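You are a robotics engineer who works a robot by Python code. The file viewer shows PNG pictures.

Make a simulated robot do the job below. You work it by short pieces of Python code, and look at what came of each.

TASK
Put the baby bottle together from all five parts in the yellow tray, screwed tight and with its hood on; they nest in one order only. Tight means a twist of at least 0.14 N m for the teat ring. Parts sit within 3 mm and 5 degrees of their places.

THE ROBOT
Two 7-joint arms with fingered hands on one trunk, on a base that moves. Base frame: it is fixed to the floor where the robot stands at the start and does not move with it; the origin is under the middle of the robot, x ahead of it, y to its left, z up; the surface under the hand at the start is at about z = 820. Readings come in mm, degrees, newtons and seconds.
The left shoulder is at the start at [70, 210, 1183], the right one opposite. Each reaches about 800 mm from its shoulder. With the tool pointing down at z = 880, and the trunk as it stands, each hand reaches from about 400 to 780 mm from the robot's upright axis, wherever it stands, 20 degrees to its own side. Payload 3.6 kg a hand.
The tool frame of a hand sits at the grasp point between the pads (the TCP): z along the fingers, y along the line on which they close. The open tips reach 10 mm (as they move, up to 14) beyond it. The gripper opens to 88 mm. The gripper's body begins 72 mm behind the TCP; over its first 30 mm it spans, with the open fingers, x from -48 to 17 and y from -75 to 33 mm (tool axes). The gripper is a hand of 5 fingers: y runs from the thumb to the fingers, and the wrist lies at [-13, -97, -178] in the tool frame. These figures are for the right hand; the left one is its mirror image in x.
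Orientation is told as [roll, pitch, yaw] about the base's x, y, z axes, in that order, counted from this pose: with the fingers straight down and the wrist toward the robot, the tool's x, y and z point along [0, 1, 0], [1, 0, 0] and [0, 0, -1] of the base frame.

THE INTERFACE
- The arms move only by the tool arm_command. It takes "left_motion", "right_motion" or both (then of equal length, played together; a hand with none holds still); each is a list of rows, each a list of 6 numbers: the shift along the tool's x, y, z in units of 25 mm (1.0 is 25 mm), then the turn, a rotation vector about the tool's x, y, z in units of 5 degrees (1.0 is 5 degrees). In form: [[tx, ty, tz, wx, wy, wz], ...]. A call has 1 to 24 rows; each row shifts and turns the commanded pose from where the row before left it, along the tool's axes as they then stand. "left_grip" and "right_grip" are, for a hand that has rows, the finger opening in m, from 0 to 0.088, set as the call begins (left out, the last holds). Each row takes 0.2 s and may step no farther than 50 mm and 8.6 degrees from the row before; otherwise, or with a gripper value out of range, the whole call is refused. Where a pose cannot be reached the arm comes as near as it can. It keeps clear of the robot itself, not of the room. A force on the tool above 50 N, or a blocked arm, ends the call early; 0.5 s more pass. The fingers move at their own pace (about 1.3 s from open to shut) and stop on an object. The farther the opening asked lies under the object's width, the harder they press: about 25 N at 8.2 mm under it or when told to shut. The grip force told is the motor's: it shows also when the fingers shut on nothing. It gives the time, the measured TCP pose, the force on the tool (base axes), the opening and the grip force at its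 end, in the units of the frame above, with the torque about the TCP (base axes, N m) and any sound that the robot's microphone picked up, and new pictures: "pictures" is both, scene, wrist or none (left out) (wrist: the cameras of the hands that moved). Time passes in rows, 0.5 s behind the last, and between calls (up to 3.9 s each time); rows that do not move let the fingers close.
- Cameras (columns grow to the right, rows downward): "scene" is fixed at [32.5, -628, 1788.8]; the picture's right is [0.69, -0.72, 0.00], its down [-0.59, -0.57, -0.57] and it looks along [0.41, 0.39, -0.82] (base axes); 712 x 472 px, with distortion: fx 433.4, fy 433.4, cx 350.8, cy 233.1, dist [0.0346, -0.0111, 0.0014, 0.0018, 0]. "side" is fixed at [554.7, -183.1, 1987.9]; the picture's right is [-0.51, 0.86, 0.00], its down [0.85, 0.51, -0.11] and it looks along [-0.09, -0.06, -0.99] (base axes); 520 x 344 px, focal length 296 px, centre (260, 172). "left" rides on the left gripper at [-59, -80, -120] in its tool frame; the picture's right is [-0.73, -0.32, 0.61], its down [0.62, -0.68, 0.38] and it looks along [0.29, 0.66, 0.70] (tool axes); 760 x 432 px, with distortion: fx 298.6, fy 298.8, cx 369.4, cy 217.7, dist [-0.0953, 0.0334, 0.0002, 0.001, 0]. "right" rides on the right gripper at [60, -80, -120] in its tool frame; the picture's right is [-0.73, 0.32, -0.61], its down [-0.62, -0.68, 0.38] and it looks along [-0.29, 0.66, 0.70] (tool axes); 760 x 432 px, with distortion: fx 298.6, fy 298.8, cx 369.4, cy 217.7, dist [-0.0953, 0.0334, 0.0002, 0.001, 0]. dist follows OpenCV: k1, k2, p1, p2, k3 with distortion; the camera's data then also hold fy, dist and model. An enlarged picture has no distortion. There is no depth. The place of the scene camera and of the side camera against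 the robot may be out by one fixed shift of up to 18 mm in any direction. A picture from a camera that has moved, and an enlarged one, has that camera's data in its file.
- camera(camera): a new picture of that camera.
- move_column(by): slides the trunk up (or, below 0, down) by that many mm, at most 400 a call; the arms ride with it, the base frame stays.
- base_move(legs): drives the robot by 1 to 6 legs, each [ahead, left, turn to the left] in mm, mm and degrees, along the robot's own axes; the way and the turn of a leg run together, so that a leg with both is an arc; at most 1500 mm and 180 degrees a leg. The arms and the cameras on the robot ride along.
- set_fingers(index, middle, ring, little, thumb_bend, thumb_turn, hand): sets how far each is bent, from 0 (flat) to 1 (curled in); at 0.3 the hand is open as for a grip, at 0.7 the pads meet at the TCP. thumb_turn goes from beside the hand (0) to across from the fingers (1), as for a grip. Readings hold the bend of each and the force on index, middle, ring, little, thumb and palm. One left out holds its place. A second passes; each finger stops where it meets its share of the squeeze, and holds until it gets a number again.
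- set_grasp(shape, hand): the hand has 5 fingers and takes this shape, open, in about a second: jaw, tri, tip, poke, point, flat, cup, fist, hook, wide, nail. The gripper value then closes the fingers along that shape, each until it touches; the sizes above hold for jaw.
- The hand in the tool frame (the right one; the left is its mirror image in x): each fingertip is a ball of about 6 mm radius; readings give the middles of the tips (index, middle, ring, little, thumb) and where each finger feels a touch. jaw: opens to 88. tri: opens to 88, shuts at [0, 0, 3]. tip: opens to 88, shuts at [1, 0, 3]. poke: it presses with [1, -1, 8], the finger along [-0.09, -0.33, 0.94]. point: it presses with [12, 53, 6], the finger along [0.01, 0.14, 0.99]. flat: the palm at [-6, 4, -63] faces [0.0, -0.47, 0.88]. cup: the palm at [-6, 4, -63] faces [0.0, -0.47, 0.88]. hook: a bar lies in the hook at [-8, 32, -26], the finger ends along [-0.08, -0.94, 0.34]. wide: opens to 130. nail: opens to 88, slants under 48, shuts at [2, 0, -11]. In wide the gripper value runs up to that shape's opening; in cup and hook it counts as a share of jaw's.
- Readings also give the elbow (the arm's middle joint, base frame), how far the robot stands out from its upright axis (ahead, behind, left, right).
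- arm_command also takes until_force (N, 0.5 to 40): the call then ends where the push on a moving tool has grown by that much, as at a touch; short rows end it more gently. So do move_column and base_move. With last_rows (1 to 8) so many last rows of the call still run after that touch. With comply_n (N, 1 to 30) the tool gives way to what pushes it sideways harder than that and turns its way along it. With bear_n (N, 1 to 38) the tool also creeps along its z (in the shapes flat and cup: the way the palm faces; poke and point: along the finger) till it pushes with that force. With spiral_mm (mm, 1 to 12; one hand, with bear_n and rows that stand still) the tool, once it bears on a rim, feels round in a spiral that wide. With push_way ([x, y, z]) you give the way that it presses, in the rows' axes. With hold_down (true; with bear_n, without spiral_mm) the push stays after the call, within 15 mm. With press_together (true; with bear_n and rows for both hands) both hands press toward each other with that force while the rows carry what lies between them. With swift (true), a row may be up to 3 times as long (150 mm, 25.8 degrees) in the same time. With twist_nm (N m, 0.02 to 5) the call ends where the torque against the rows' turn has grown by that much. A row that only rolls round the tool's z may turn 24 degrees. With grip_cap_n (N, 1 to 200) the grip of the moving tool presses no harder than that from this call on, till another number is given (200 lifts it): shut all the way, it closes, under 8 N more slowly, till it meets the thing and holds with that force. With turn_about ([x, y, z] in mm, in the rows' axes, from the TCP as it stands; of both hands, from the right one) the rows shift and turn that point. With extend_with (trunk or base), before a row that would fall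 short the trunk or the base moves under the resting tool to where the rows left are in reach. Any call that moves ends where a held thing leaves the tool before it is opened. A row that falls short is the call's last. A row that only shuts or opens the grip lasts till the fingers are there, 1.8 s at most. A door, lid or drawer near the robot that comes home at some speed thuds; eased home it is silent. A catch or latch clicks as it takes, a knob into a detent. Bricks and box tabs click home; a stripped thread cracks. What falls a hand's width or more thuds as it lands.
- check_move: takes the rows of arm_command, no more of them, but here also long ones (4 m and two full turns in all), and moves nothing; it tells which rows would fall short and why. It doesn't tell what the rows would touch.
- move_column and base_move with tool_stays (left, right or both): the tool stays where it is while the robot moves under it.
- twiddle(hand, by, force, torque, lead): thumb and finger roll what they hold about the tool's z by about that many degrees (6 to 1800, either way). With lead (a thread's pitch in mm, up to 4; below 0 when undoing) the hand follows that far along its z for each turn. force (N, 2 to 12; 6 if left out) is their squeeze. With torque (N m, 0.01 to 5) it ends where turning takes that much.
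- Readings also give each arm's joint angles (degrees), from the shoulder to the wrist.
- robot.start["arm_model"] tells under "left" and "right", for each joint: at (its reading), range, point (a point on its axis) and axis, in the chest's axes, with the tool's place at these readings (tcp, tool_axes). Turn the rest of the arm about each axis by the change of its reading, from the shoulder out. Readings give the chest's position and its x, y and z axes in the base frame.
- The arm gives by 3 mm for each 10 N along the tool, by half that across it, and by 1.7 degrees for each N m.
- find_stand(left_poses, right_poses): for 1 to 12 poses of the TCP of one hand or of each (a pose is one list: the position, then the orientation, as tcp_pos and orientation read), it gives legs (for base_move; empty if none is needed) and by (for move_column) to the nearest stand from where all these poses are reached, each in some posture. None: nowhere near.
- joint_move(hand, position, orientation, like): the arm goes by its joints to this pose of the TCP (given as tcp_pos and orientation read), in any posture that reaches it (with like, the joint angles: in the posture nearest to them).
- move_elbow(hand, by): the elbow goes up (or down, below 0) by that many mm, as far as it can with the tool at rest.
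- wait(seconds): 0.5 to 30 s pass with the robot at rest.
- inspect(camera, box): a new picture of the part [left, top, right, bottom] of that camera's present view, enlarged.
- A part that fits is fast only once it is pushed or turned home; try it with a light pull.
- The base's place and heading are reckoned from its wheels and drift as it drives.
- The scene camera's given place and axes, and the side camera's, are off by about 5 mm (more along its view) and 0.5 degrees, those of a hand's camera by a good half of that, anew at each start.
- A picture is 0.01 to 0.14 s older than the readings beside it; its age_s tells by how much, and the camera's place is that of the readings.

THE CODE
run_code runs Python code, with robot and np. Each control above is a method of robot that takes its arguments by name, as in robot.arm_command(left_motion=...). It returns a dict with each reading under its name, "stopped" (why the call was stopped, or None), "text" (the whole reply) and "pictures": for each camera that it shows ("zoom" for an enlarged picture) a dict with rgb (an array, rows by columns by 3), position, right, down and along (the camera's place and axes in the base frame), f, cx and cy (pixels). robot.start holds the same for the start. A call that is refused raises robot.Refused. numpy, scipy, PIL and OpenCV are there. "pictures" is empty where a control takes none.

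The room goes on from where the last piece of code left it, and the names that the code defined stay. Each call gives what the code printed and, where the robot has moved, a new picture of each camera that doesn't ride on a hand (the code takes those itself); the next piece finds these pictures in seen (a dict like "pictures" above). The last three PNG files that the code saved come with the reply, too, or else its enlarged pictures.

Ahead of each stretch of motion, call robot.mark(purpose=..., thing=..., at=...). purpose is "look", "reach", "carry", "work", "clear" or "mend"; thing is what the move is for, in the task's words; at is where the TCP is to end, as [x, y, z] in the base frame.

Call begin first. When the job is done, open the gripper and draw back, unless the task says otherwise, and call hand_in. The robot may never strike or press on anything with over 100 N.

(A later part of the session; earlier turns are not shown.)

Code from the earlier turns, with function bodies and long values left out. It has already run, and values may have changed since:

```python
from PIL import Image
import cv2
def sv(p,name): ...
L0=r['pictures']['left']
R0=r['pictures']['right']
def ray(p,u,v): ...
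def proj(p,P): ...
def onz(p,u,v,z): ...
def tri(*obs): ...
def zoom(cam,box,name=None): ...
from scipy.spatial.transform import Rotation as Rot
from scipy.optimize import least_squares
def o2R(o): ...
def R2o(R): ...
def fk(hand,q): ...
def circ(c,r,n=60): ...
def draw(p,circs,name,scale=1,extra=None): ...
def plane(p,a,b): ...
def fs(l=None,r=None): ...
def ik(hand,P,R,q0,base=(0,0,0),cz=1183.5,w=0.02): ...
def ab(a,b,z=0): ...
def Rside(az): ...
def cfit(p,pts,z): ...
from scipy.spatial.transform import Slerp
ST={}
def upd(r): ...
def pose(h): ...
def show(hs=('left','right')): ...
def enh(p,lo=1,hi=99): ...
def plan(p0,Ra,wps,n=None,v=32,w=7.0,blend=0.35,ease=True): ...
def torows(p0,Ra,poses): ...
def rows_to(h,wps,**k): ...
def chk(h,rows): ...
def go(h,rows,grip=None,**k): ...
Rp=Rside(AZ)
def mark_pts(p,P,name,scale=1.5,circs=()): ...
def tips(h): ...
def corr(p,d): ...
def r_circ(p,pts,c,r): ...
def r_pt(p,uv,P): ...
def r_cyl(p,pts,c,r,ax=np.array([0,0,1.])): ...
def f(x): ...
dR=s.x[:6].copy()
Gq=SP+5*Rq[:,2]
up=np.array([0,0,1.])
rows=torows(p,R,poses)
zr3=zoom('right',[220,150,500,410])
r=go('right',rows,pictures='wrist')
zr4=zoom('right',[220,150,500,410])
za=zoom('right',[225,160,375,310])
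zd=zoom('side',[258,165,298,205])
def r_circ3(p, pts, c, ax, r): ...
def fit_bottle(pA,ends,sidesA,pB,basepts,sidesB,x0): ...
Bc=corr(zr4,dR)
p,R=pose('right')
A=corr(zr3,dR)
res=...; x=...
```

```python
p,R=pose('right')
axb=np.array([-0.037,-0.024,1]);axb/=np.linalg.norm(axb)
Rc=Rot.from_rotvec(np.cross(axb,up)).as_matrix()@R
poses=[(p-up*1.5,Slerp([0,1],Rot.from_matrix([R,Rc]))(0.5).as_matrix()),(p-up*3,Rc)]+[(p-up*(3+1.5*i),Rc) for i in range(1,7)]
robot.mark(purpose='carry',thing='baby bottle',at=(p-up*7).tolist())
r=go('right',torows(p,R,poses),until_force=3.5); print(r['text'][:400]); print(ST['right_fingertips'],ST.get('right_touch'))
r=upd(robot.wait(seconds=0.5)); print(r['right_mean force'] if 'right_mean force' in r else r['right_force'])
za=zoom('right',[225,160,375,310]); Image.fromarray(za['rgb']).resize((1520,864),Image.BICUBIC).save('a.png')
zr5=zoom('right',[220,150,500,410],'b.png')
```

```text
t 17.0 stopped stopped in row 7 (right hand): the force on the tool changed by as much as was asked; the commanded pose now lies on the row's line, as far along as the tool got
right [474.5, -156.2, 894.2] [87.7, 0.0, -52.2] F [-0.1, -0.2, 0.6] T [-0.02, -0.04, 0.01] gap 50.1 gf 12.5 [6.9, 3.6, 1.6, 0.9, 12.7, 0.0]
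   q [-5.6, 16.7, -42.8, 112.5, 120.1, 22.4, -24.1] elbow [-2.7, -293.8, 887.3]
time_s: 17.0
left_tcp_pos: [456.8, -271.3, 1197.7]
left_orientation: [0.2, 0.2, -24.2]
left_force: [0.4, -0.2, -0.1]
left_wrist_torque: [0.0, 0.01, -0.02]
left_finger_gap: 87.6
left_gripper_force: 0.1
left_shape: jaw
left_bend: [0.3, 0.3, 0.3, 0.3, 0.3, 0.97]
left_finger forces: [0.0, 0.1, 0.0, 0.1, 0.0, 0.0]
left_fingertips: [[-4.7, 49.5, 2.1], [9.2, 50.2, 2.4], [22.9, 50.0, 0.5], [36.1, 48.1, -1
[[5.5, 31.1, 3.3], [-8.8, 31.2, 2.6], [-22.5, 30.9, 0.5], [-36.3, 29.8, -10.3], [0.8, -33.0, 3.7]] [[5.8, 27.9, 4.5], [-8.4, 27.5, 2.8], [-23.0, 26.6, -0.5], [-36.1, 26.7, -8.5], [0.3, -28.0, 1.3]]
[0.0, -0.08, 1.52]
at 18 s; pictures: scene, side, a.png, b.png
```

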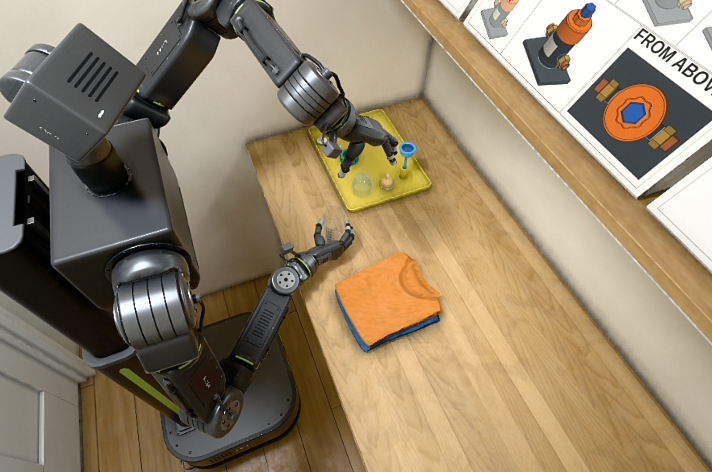

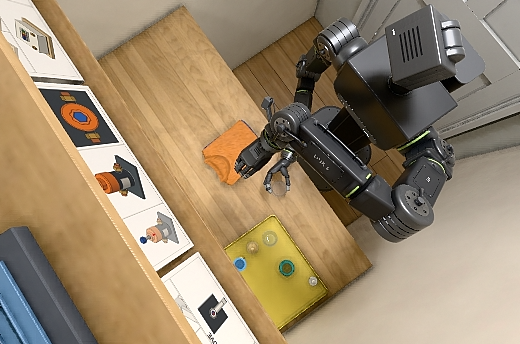

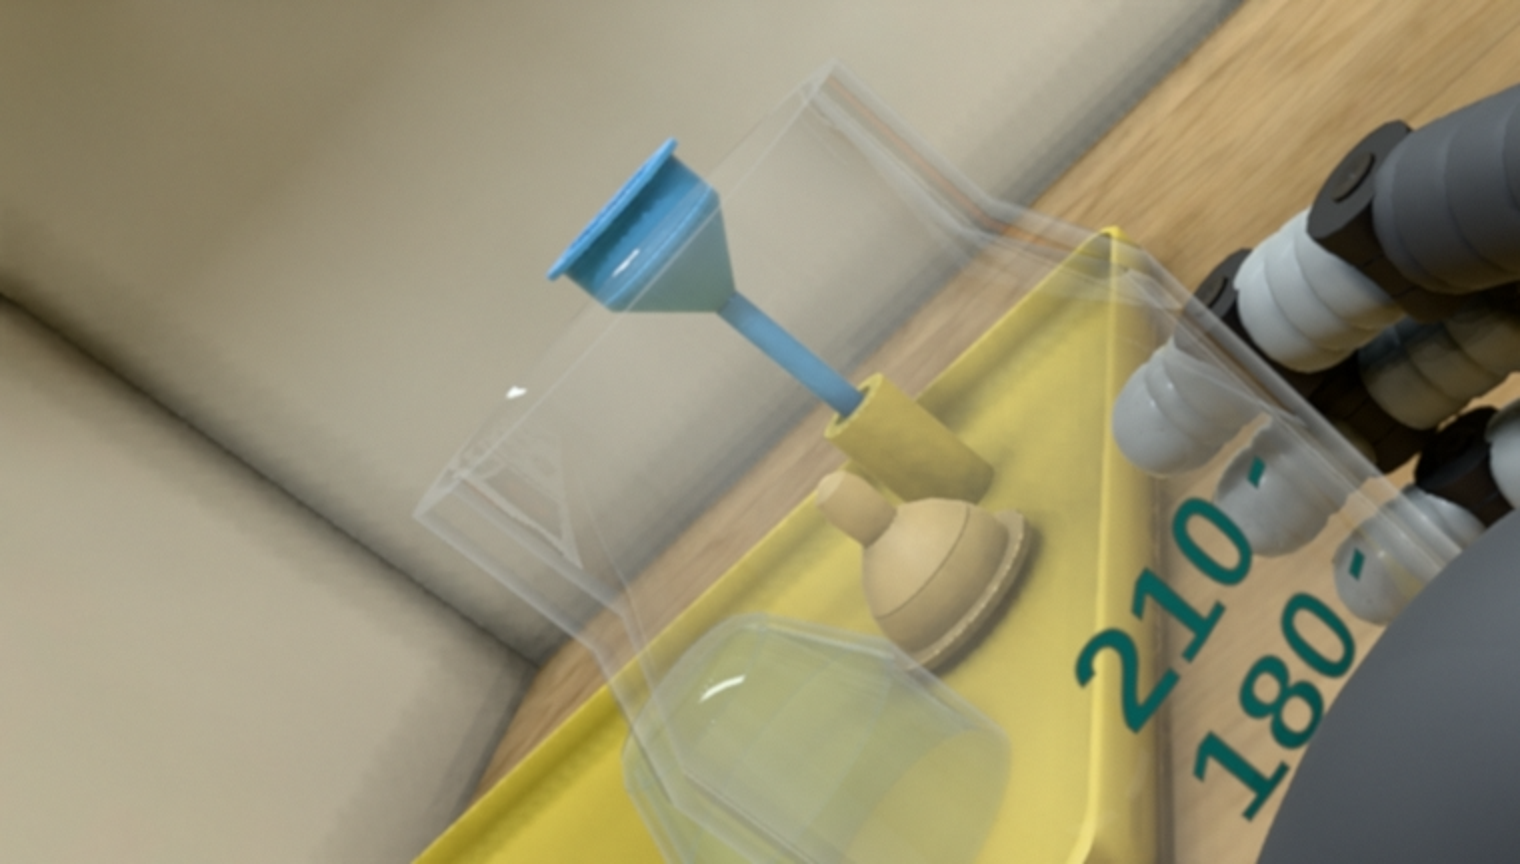

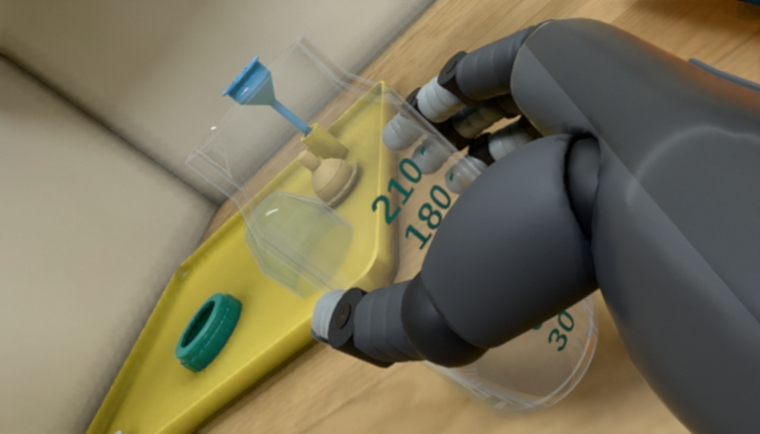

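```python
def rect(p,c,e1,e2,w,h,s,grid=10,lab=None,name=None):
    us=(np.arange(int(w*s))-w*s/2+.5)/s; vs=(h*s/2-np.arange(int(h*s))-.5)/s
    U,V=np.meshgrid(us,vs); P=np.array(c,float)+U[...,None]*e1+V[...,None]*e2
    uv=proj(p,P.reshape(-1,3)).reshape(U.shape+(2,)).astype(np.float32)
    im=cv2.remap(np.ascontiguousarray(p['rgb']),uv[...,0],uv[...,1],cv2.INTER_CUBIC)
    o=lab or (0,0); ov=im.copy()
    for g in np.arange(np.ceil((o[0]-w/2)/grid)*grid,o[0]+w/2,grid):
        x=int(round((g-o[0]+w/2)*s-.5)); cv2.line(ov,(x,0),(x,im.shape[0]),(255,0,0),1); cv2.putText(im,str(int(g)),(x+2,12),0,.4,(255,0,0),1); cv2.putText(ov,str(int(g)),(x+2,12),0,.4,(255,0,0),1)
    for g in np.arange(np.ceil((o[1]-h/2)/grid)*grid,o[1]+h/2,grid):
        y=int(round((h/2-(g-o[1]))*s-.5)); cv2.line(ov,(0,y),(im.shape[1],y),(255,0,0),1); cv2.putText(im,str(int(g)),(2,y-2),0,.4,(255,0,0),1); cv2.putText(ov,str(int(g)),(2,y-2),0,.4,(255,0,0),1)
    im=cv2.addWeighted(im,.72,ov,.28,0)
    if name: Image.fromarray(im).save(name)
    return im
def level(p,c,w,h,s,name=None,grid=10):
    c=np.array(c,float); d=c-p['position']; d[2]=0; d/=np.linalg.norm(d); e1=np.cross(d,up)
    print('level view: right =',e1.round(3),'dist',np.linalg.norm(c-p['position']).round())
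    return rect(p,c,e1,up,w,h,s,grid,(0,c[2]),name)
def topv(p,c,w,h,s,name=None,grid=10):
    return rect(p,c,np.array([1.,0,0]),np.array([0,1.,0]),w,h,s,grid,(c[0],c[1]),name)
dL=np.zeros(6)
def zat(cam,P,half,d=None):
    """enlarged picture round a 3D point, half = half width in mm"""
    full=robot.camera(camera=cam)['pictures'][cam]
    dd={'right':dR,'left':dL}.get(cam,np.zeros(6)) if d is None else d
    fc=corr(full,dd); P=np.array(P,float)
    pts=[P+half*(a*fc['right']+b*fc['down']) for a in(-1,1) for b in(-1,1)]
    uv=proj(fc,pts); H,W=full['rgb'].shape[:2]
    box=[max(0,uv[:,0].min()),max(0,uv[:,1].min()),min(W,uv[:,0].max()+1),min(H,uv[:,1].max()+1)]
    raw=zoom(cam,box); q=corr(raw,dd); q['raw']=raw; return q
V=np.array([765,-142,885.]); pv=zat('right',V,70)
im1=level(pv,V,80,150,6)
Tt=np.array([708,-129,850.]); pt=zat('right',Tt,40); im2=level(pt,Tt,70,75,12)
Image.fromarray(np.hstack([im1,im2])).save('a.png')
Hd=np.array([648,-100,855.]); ph=zat('right',Hd,50); im1=level(ph,Hd,90,100,8)
Rg=np.array([706,23,835.]); pr=zat('right',Rg,45); im2=level(pr,Rg,90,100,8)
Image.fromarray(np.hstack([im1,im2])).save('b.png')
Bt=np.array([470,-158,930.]); pb=zat('right',Bt,45); level(pb,Bt,80,60,14,'c.png')
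```

```text
level view: right = [ 0.061 -0.998  0.   ] dist 436.0
level view: right = [ 0.105 -0.994  0.   ] dist 389.0
level view: right = [ 0.214 -0.977  0.   ] dist 336.0
level view: right = [ 0.46  -0.888  0.   ] dist 434.0
level view: right = [ 0.077 -0.997  0.   ] dist 137.0
at 18 s; pictures: a.png, b.png, c.png
```

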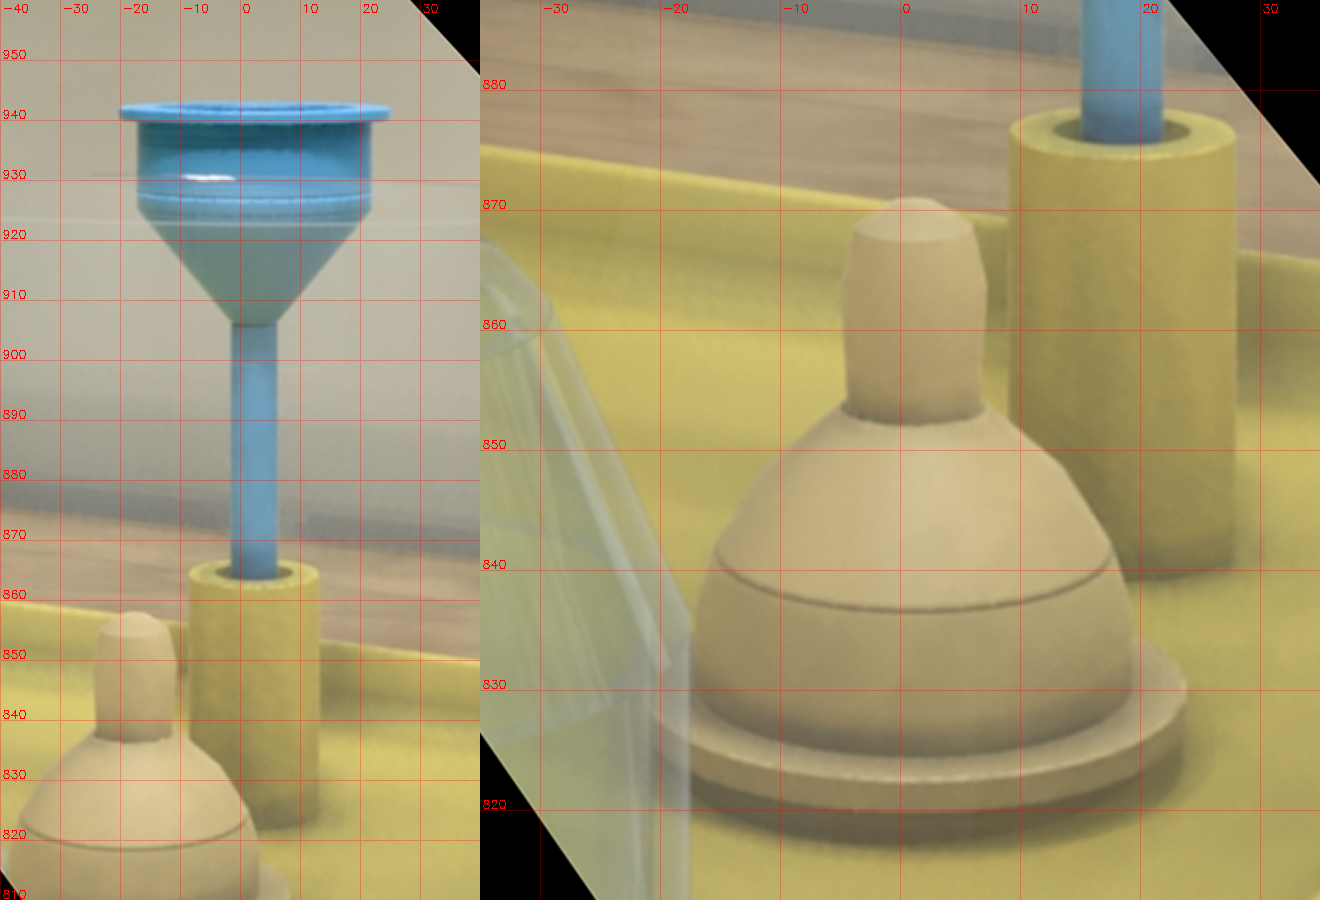

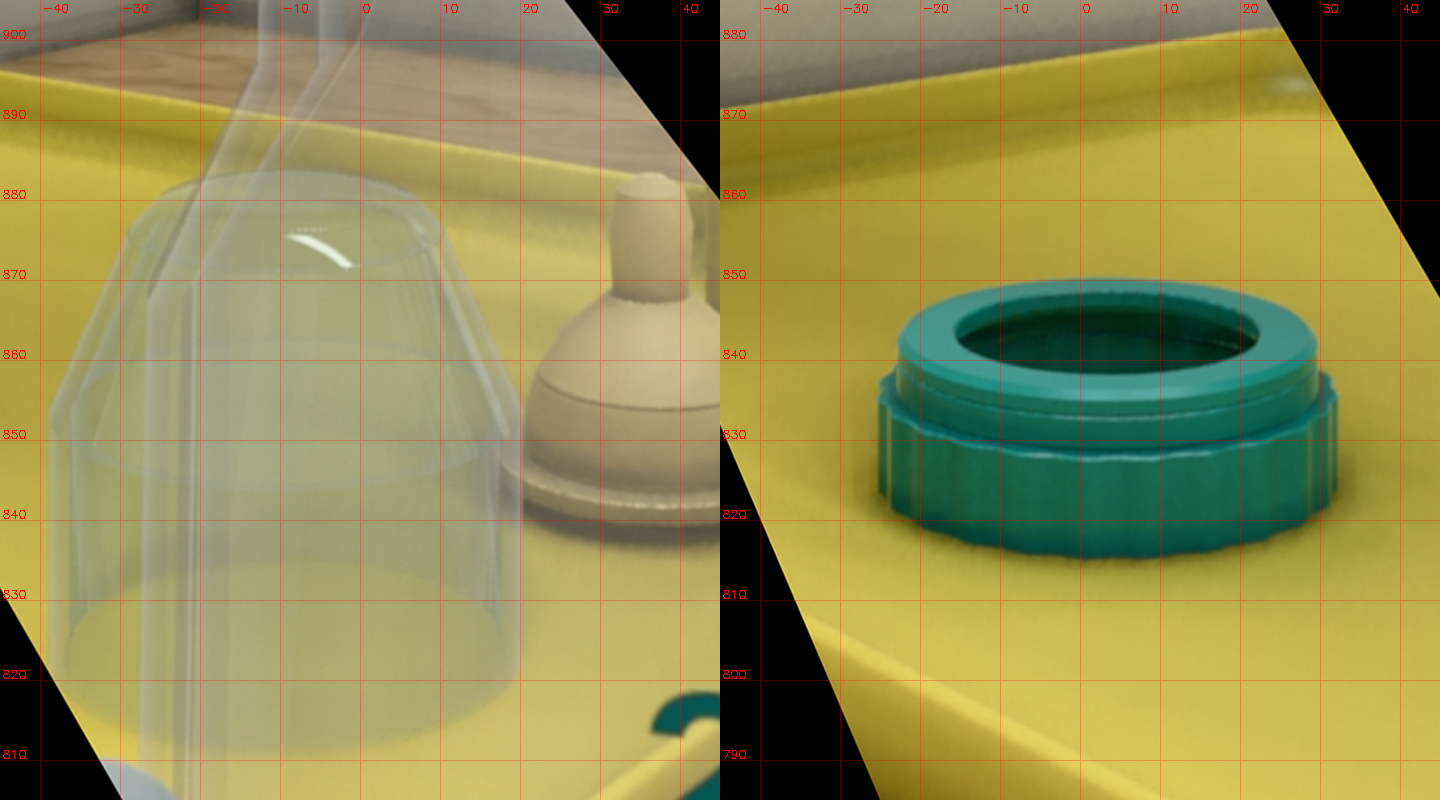

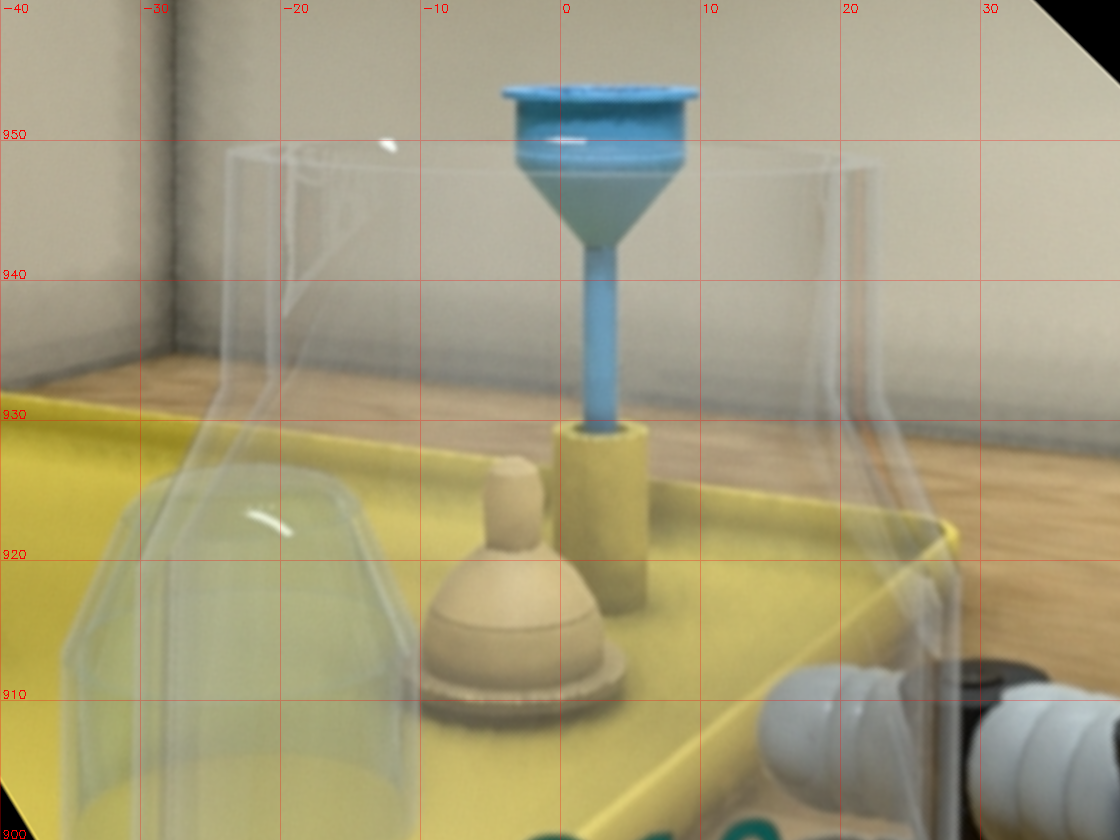

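```python
V=np.array([765,-144.5,941.2])
robot.mark(purpose='reach',thing='blue vent tube',at=[765,-144.5,942])
r=upd(robot.set_grasp(shape='tri',hand='left')); print(ST['left_fingertips'],ST['left_bend'],ST['left_finger_gap'])
Rv=o2R([0,0,-58])
rows=rows_to('left',[(V+up*75+np.array([-10,-4,0]),Rv),(V+up*28,Rv)],v=30,blend=0.8); chk('left',rows)
```

```text
[[-6.8, 48.7, 2.5], [6.3, 49.8, 3.4], [20.9, -6.5, -44.1], [30.2, -7.0, -46.9], [0.3, -48.8, 0.9]] [0.31, 0.3, 0.93, 0.92, 0.3, 0.97] 86.4
16 rows, max step 29.8 2.7
every row is in reach
left fingertips at the last pose, as now bent (base frame): [[785.0, -190.0, 969.0], [797.0, -184.0, 968.0], [779.0, -129.0, 1014.0], [787.0, -122.0, 1017.0], [738.0, -102.0, 969.0]]
at 18 s; pictures: scene, side
```

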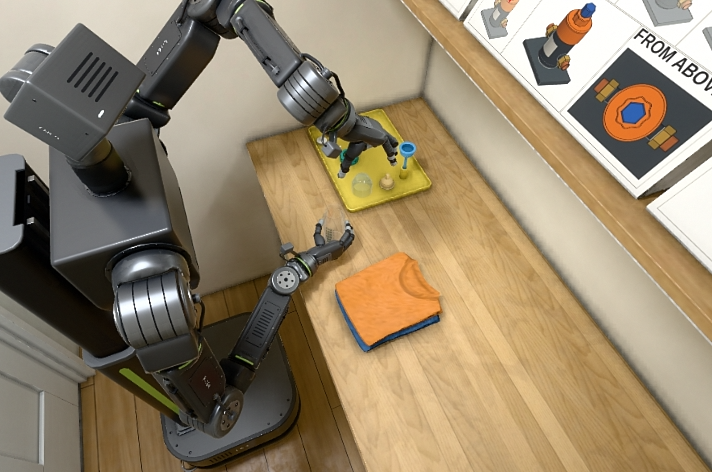

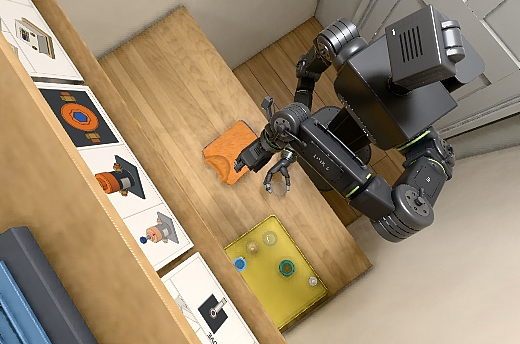

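```python
r=go('left',rows,grip=0.066,pictures='wrist'); Lv=r['pictures']['left']; print(ST['left_fingertips'])
mark_pts(Lv,tips('left')[[0,1,4]],'a.png',1.5,[([765,-144.5,942.2],22.5)])
pv=zat('right',V+up*15,65); level(pv,V+up*15,120,90,9,'b.png')
pl=zat('left',V+up*10,50); mark_pts(pl,tips('left')[[0,1,4]],'c.png',2,[([765,-144.5,942.2],22.5)])
print(tips('left').round(1))
```

```text
t 22.8 stopped None
left [764.3, -145.9, 969.1] [0.1, -0.1, -58.0] F [0.7, -0.5, 0.6] T [0.04, -0.02, 0.0] gap 66.0 gf 0.0 [0.0, 0.0, 0.1, 0.0, 0.0, 0.0]
   q [92.7, 29.3, -102.9, 56.8, 104.3, -44.7, -9.9] elbow [514.8, 150.7, 1188.8]
[[-6.8, 40.3, 3.4], [6.3, 39.4, 3.5], [20.7, -5.8, -47.0], [30.5, -6.6, -51.0], [0.2, -39.5, 2.8]]
level view: right = [ 0.055 -0.998  0.   ] dist 430.0
[[ 779.9 -183.7  965.8]
 [ 790.5 -176.   965.7]
 [ 778.7 -130.  1016.1]
 [ 786.5 -124.1 1020.1]
 [ 743.5 -112.3  966.2]]
at 23 s; pictures: scene, side, a.png, b.png, c.png
```

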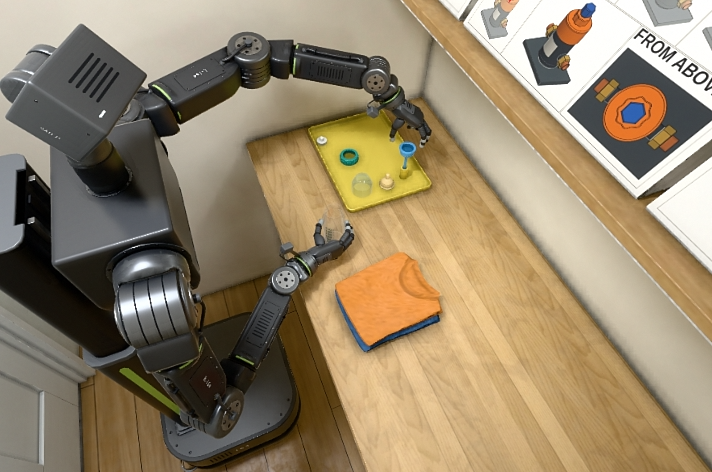

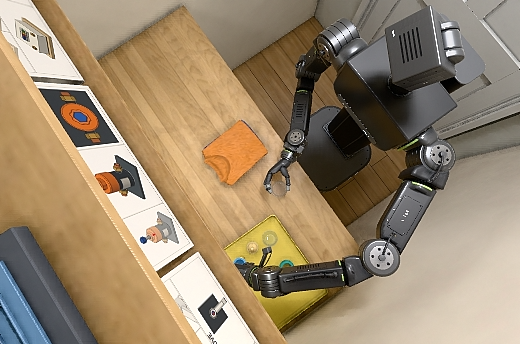

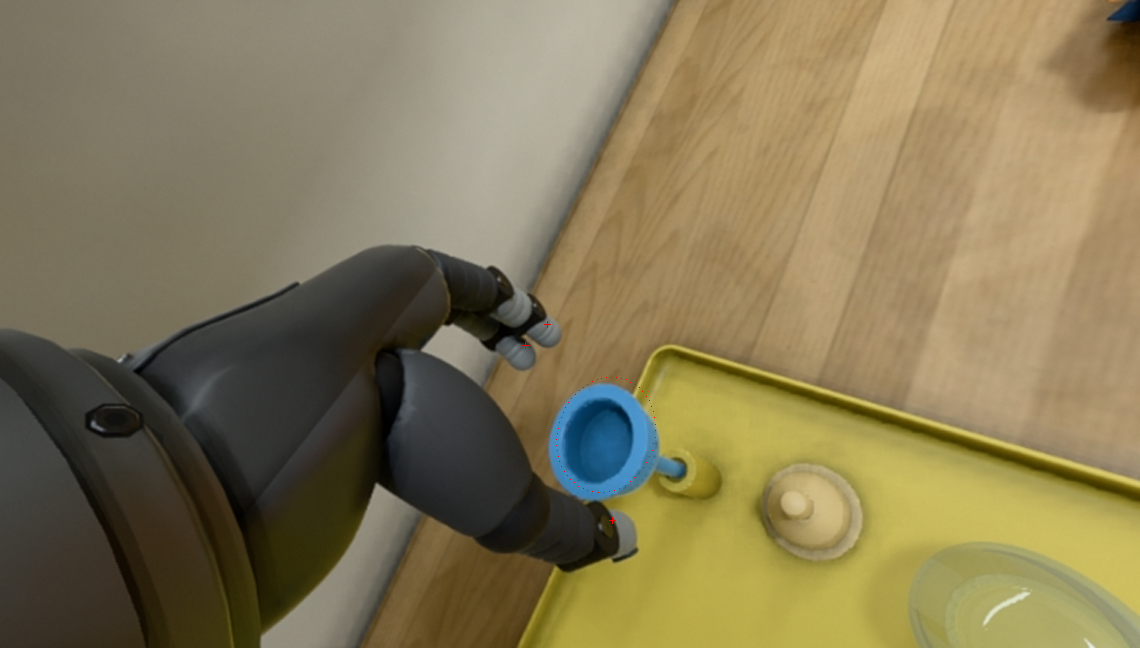

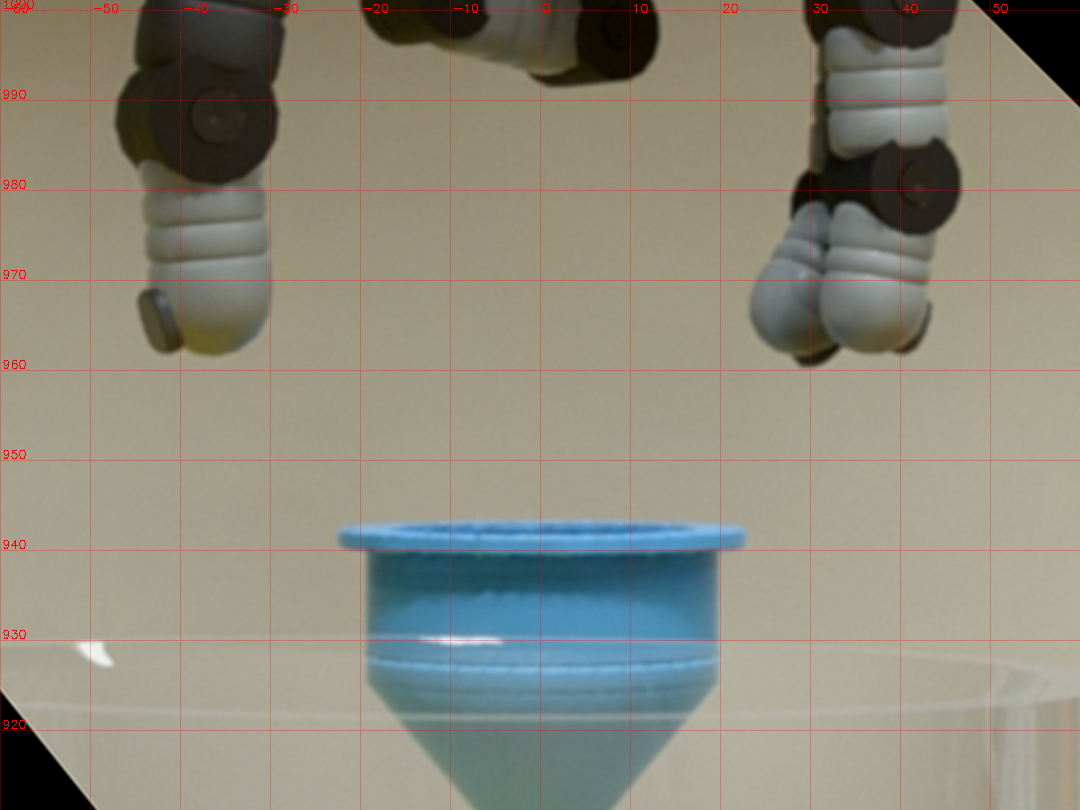

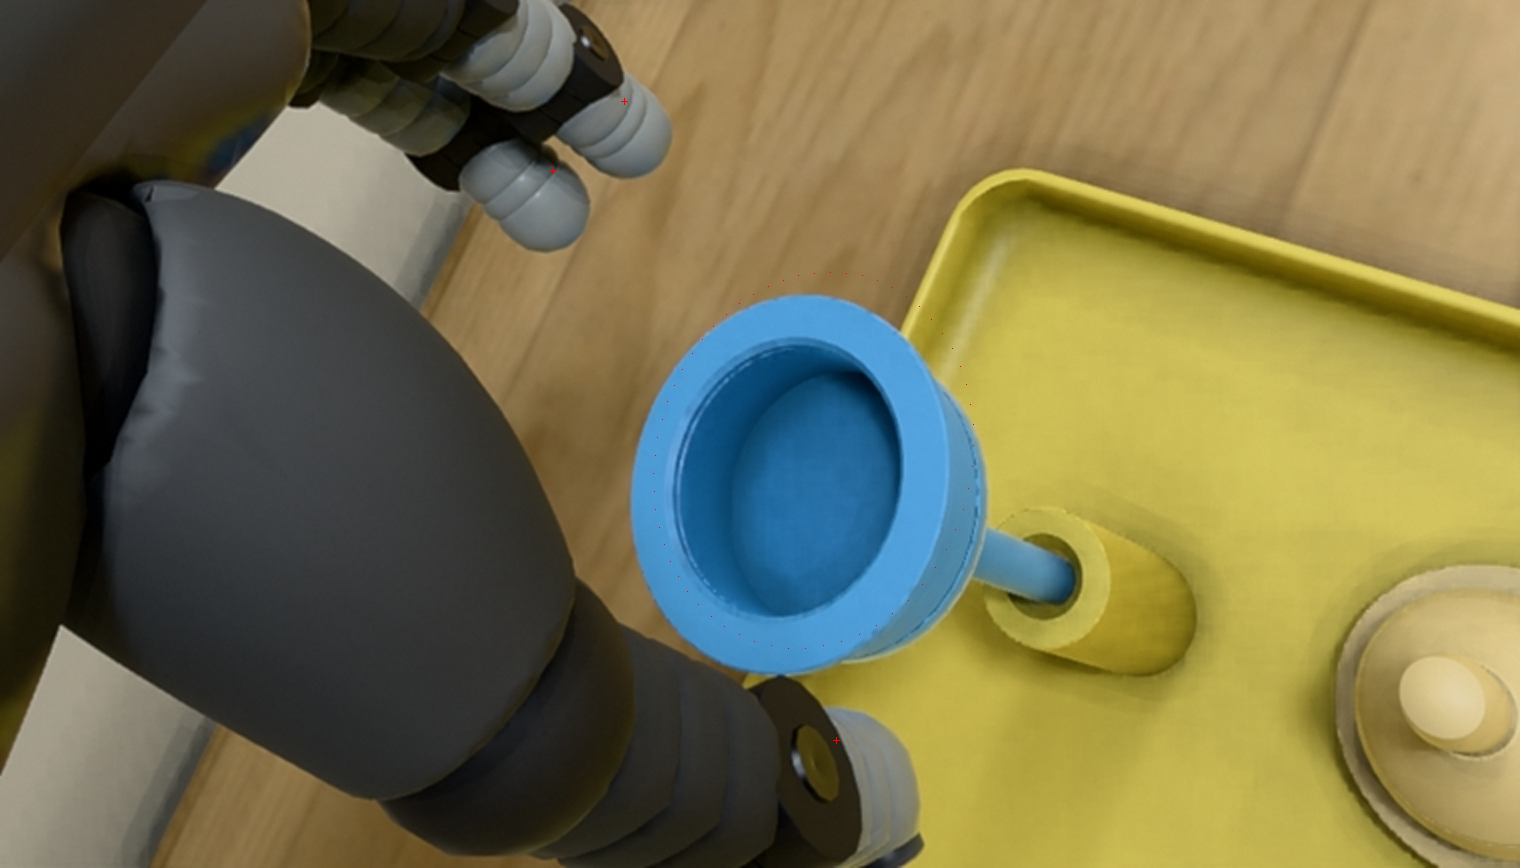

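```python
def edge_pts(p,mask):
    cs,_=cv2.findContours(mask.astype(np.uint8),cv2.RETR_EXTERNAL,cv2.CHAIN_APPROX_NONE); c=max(cs,key=cv2.contourArea); return c[:,0,:].astype(float)
fl=[(u/2,v/2) for u,v in [(632,490),(650,400),(700,338),(760,301),(810,294),(870,312),(915,355),(945,440),(945,510),(920,595),(870,648),(790,675),(710,660),(660,605),(638,550)]]
TL=tips('left'); plraw=pl['raw']; plv=pv
def lev_ray_res(p,c0,lat,z,P):
    c0=np.array(c0,float); d=c0-p['position']; d[2]=0; d/=np.linalg.norm(d); e1=np.cross(d,up)
    Q=np.array([c0[0],c0[1],z])+lat*e1; o=p['position']; dd=(Q-o)/np.linalg.norm(Q-o); e=P-o; e=e-dd*(e@dd); return np.array([e@e1,e[2]])
def f(x):
    d=x[:6]; Vc=x[6:9]; off=x[9:12]   # off: right-camera frame minus left-arm frame
    a=corr(plraw,d)
    res=[r_circ(a,fl,Vc,22.5)*2,r_pt(a,(628/2,135/2),TL[0])*1.5,r_pt(a,(546/2,207/2),TL[1])*1.5,r_pt(a,(858/2,790/2),TL[4])*.4,
         lev_ray_res(plv,V,36.8,967.7,TL[0]+off)*2,lev_ray_res(plv,V,29.2,967.5,TL[1]+off)*2,lev_ray_res(plv,V,-36.5,968.3,TL[4]+off)*2,lev_ray_res(plv,V,0.2,942.3,Vc+off)*4,
         d[:3]/2.5,d[3:]/.3,off/2]
    return np.concatenate([np.ravel(r) for r in res])
s=least_squares(f,np.r_[np.zeros(6),V,0,0,0]); print(s.x.round(2).tolist()); print(s.fun.round(1))
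dL=s.x[:6].copy(); Vl=s.x[6:9].copy()
```

```text
[-0.31, -3.41, 5.31, 0.04, 0.17, 0.11, 769.94, -146.57, 940.46, 0.02, 2.0, 1.8]
[ 0.   2.1  0.8  0.9  0.5  0.2 -0.2 -0.7 -0.1  1.8  1.4  0.   0.3 -0.6
 -0.5 -1.3 -1.   0.4 -1.4 -0.5  0.5  0.1 -0.8  0.  -1.  -1.   0.3  0.6
  0.6 -0.1 -1.4  2.1  0.1  0.6  0.4  0.   1.   0.9]
at 23 s; pictures: none, as the robot has not moved
```

```python
Gv=np.array([769.7,-146.4,941.6])
robot.mark(purpose='reach',thing='blue vent tube',at=Gv.tolist())
r=go('left',rows_to('left',[(Gv+up*16,Rv),(Gv,Rv)],v=10))
pv=zat('right',Vl+up*5,55); level(pv,Vl+up*5,100,60,11,'a.png')
pl=zat('left',Vl,50); mark_pts(pl,tips('left')[[0,1,4]],'b.png',1.5,[(Vl,22.5)])
```

```text
t 24.2 stopped None
left [769.4, -146.3, 944.2] [0.1, -0.1, -58.0] F [-0.3, 0.4, -0.8] T [0.02, 0.0, -0.03] gap 66.0 gf 0.0 [0.1, 0.0, 0.0, 0.0, 0.0, 0.0]
   q [89.0, 27.5, -102.6, 52.6, 105.3, -42.5, -13.3] elbow [516.0, 139.0, 1173.5]
level view: right = [ 0.05  -0.999  0.   ] dist 435.0
at 24 s; pictures: scene, side, a.png, b.png
```

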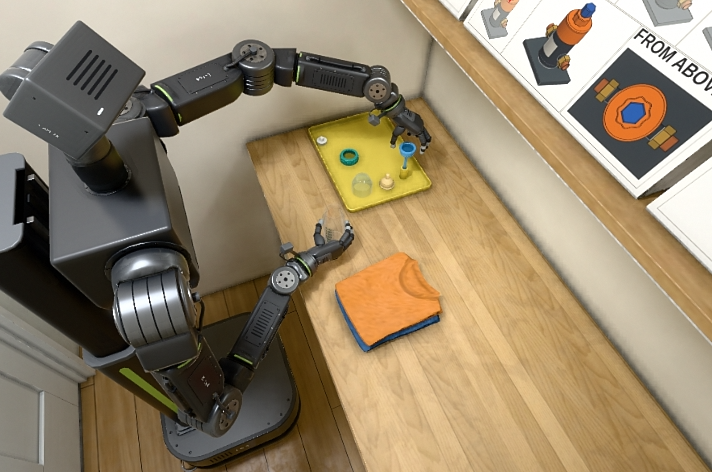

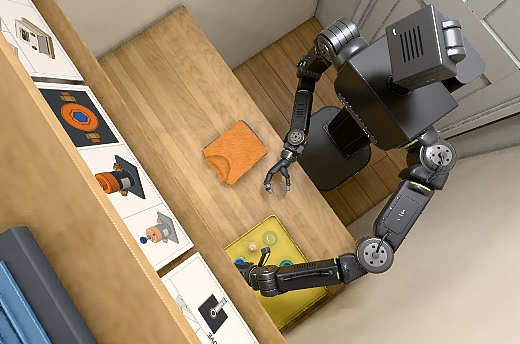

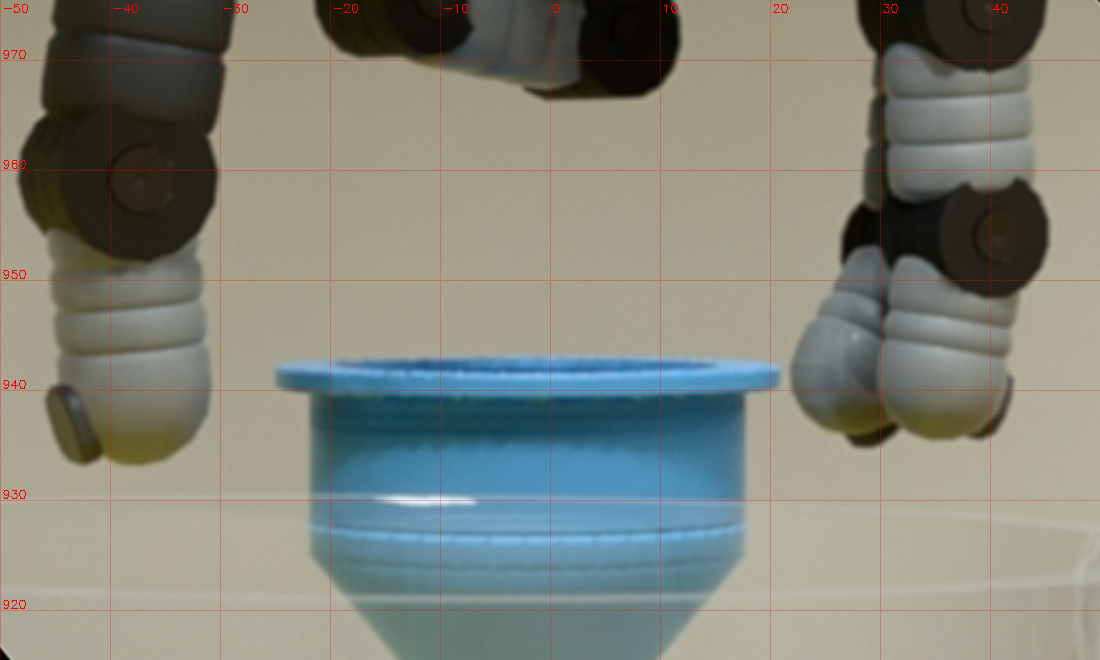

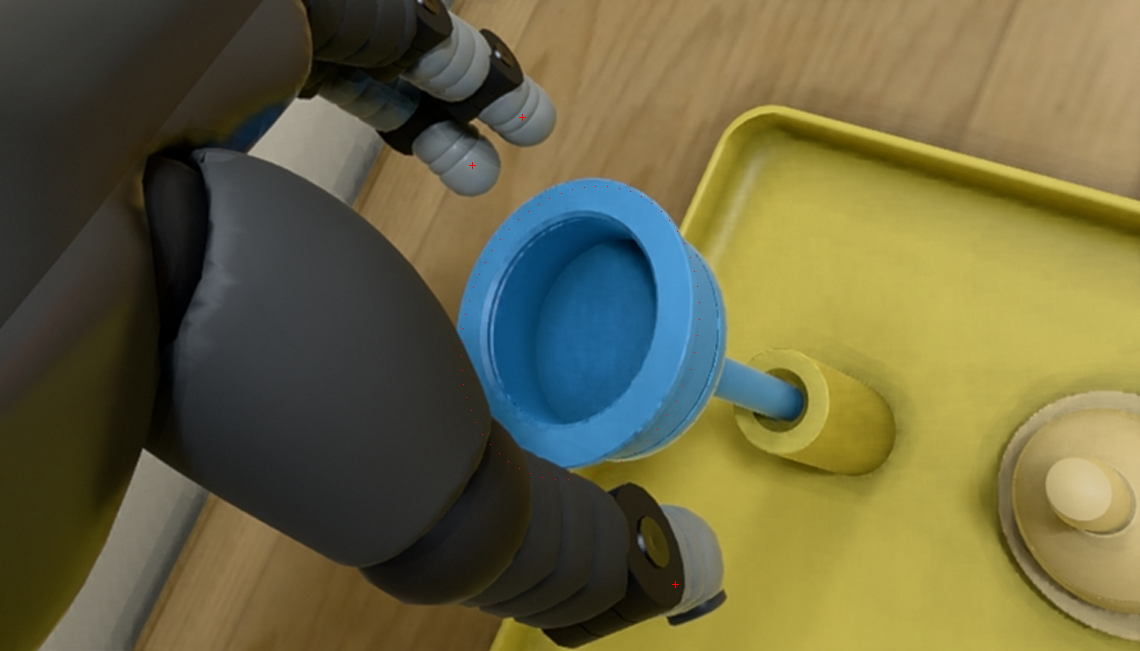

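```python
r=robot.camera(camera='left'); print(r.keys()); print(r['text'][:600])
CAMOFF={}
for h,pic,pos,ori in [('left',L0,robot.start['left_tcp_pos'],robot.start['left_orientation']),('right',R0,robot.start['right_tcp_pos'],robot.start['right_orientation'])]:
    R=o2R(ori); C=np.stack([pic['right'],pic['down'],pic['along']],1); CAMOFF[h]=(R.T@(pic['position']-np.array(pos)),R.T@C)
print(CAMOFF)
def refresh(h):
    pic=robot.camera(camera=h)['pictures'][h]; C=np.stack([pic['right'],pic['down'],pic['along']],1)
    R=Rot.from_matrix(C@CAMOFF[h][1].T).as_matrix(); p=pic['position']-R@CAMOFF[h][0]
    ST[h+'_tcp_pos']=p.round(2).tolist(); ST[h+'_orientation']=R2o(R).round(2).tolist(); return ST[h+'_tcp_pos'],ST[h+'_orientation']
print(refresh('left'),refresh('right'))
```

```text
dict_keys(['stopped', 'text', 'taken', 'pictures'])
taken
{'left': (array([ -59.59036264,  -79.60966754, -120.16542563]), array([[-0.72675825,  0.62353061,  0.28818437],
       [-0.32384114, -0.6810326 ,  0.65681619],
       [ 0.60569862,  0.38407806,  0.69675874]])), 'right': (array([  59.8,  -80.2, -120.6]), array([[-0.7267, -0.6232, -0.2892],
       [ 0.3229, -0.6814,  0.6569],
       [-0.6064,  0.384 ,  0.6963]]))}
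([769.09, -147.18, 943.52], [0.15, -0.17, -57.82]) ([475.32, -156.06, 892.58], [87.53, -0.16, -52.09])
at 24 s; pictures: none, as the robot has not moved
```

```python
r=go('left',[[0,0,1.5/25,0,0,0]]+[[0]*6]*4,grip=0.0,grip_cap_n=8); print(ST['left_fingertips'],ST.get('left_touch'))
pv=zat('right',Vl+up*5,55); level(pv,Vl+up*5,100,60,11,'a.png')
pl=zat('left',Vl,50); mark_pts(pl,tips('left')[[0,1,4]],'b.png',1.5,[(Vl,22.5)])
print(ST['right_force'],ST['right_tcp_pos'])
```

```text
t 25.7 stopped None
left [769.2, -145.7, 942.1] [0.1, -0.1, -58.0] F [-0.2, -0.8, -0.2] T [-0.02, 0.01, 0.0] gap 39.0 gf 4.1 [0.0, 0.9, 0.0, 0.0, 0.7, 0.0]
   q [88.8, 27.4, -102.6, 52.5, 105.2, -42.3, -13.3] elbow [512.6, 139.9, 1172.2]
[[-7.4, 23.7, 3.1], [8.0, 19.6, 3.7], [20.7, -5.8, -47.0], [30.5, -6.6, -51.0], [0.3, -30.7, 3.3]] [None, [6.2, 15.2, 3.3], None, None, [-1.7, -25.9, -0.5]]
level view: right = [ 0.05  -0.999  0.   ] dist 435.0
[-0.7, 0.2, 3.4] [473.3, -157.2, 893.5]
at 26 s; pictures: scene, side, a.png, b.png
```

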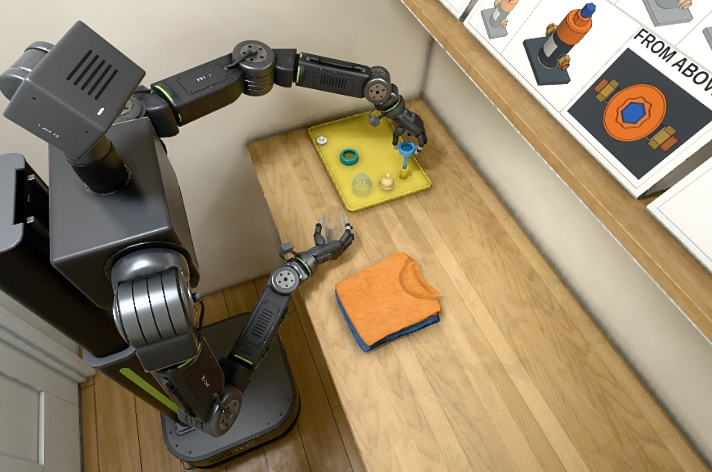

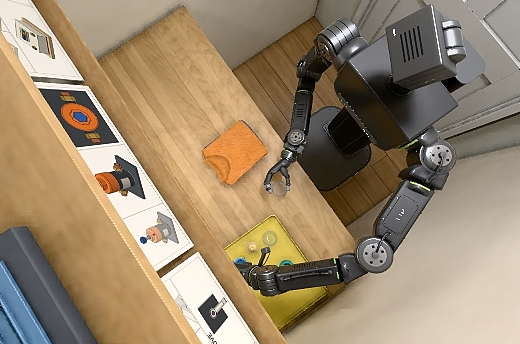

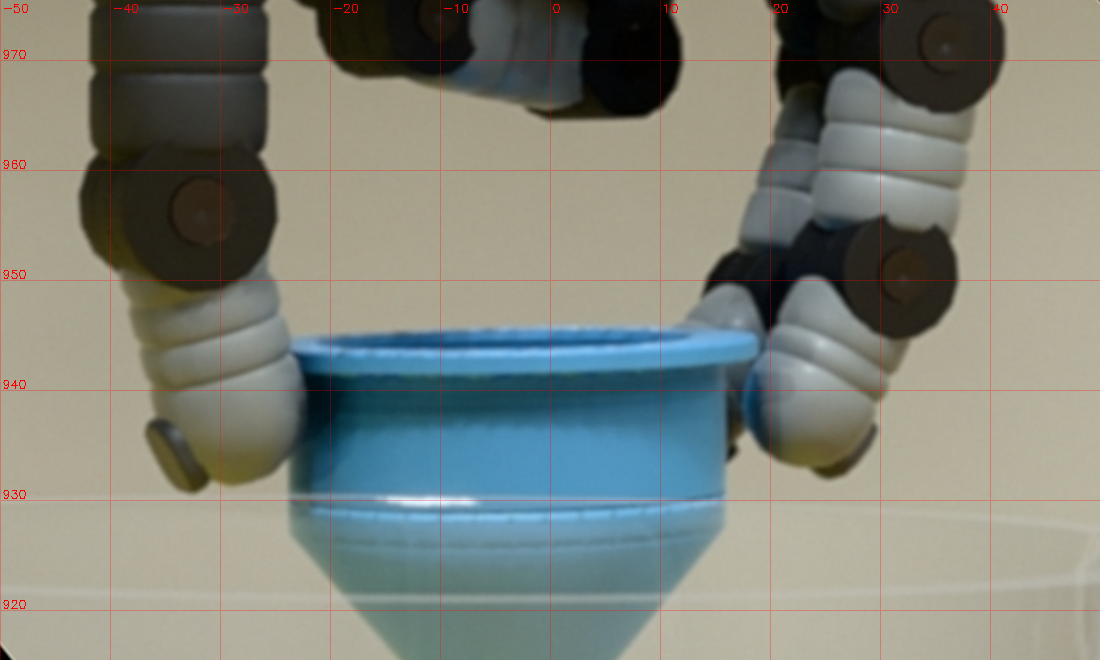

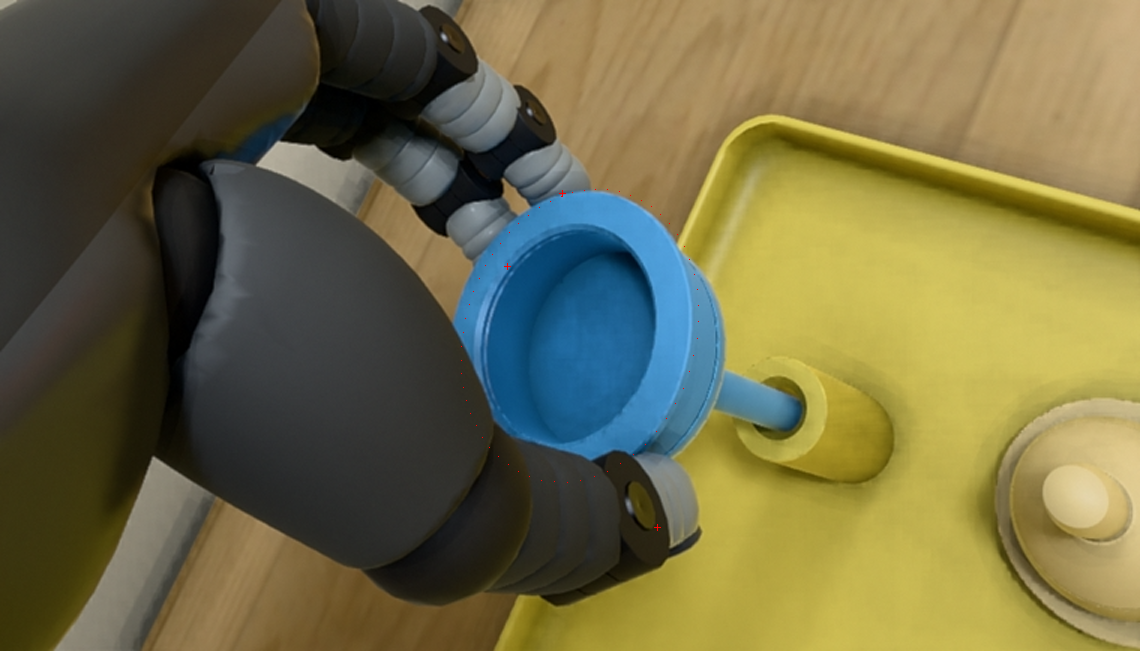

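```python
r=upd(robot.wait(seconds=0.5)); show(('left',)); print(ST['left_fingertips'],ST.get('left_touch'))
pv=zat('right',Vl-up*35,70); level(pv,Vl-up*35,80,130,7,'a.png')
pl=zat('left',Vl,50); mark_pts(pl,tips('left')[[0,1,4]],'b.png',1.5,[(Vl,22.5)])
```

```text
t 26.2 stopped None
left [769.3, -145.7, 942.1] [0.1, -0.1, -58.0] F [0.0, 0.0, -0.7] T [-0.03, -0.04, 0.06] gap 34.4 gf 5.4 [2.1, 2.0, 0.0, 0.1, 3.6, 0.1]
   q [88.8, 27.4, -102.6, 52.5, 105.2, -42.3, -13.3] elbow [512.6, 139.9, 1172.2]
[[-7.4, 21.4, 3.0], [8.2, 19.8, 3.2], [21.3, -5.3, -49.3], [30.5, -7.4, -54.5], [0.6, -26.8, 3.1]] [[-6.4, 18.2, -0.1], [6.1, 16.3, 3.4], None, None, [-0.8, -23.7, -3.3]]
level view: right = [ 0.05  -0.999  0.   ] dist 438.0
at 26 s; pictures: scene, side, a.png, b.png
```

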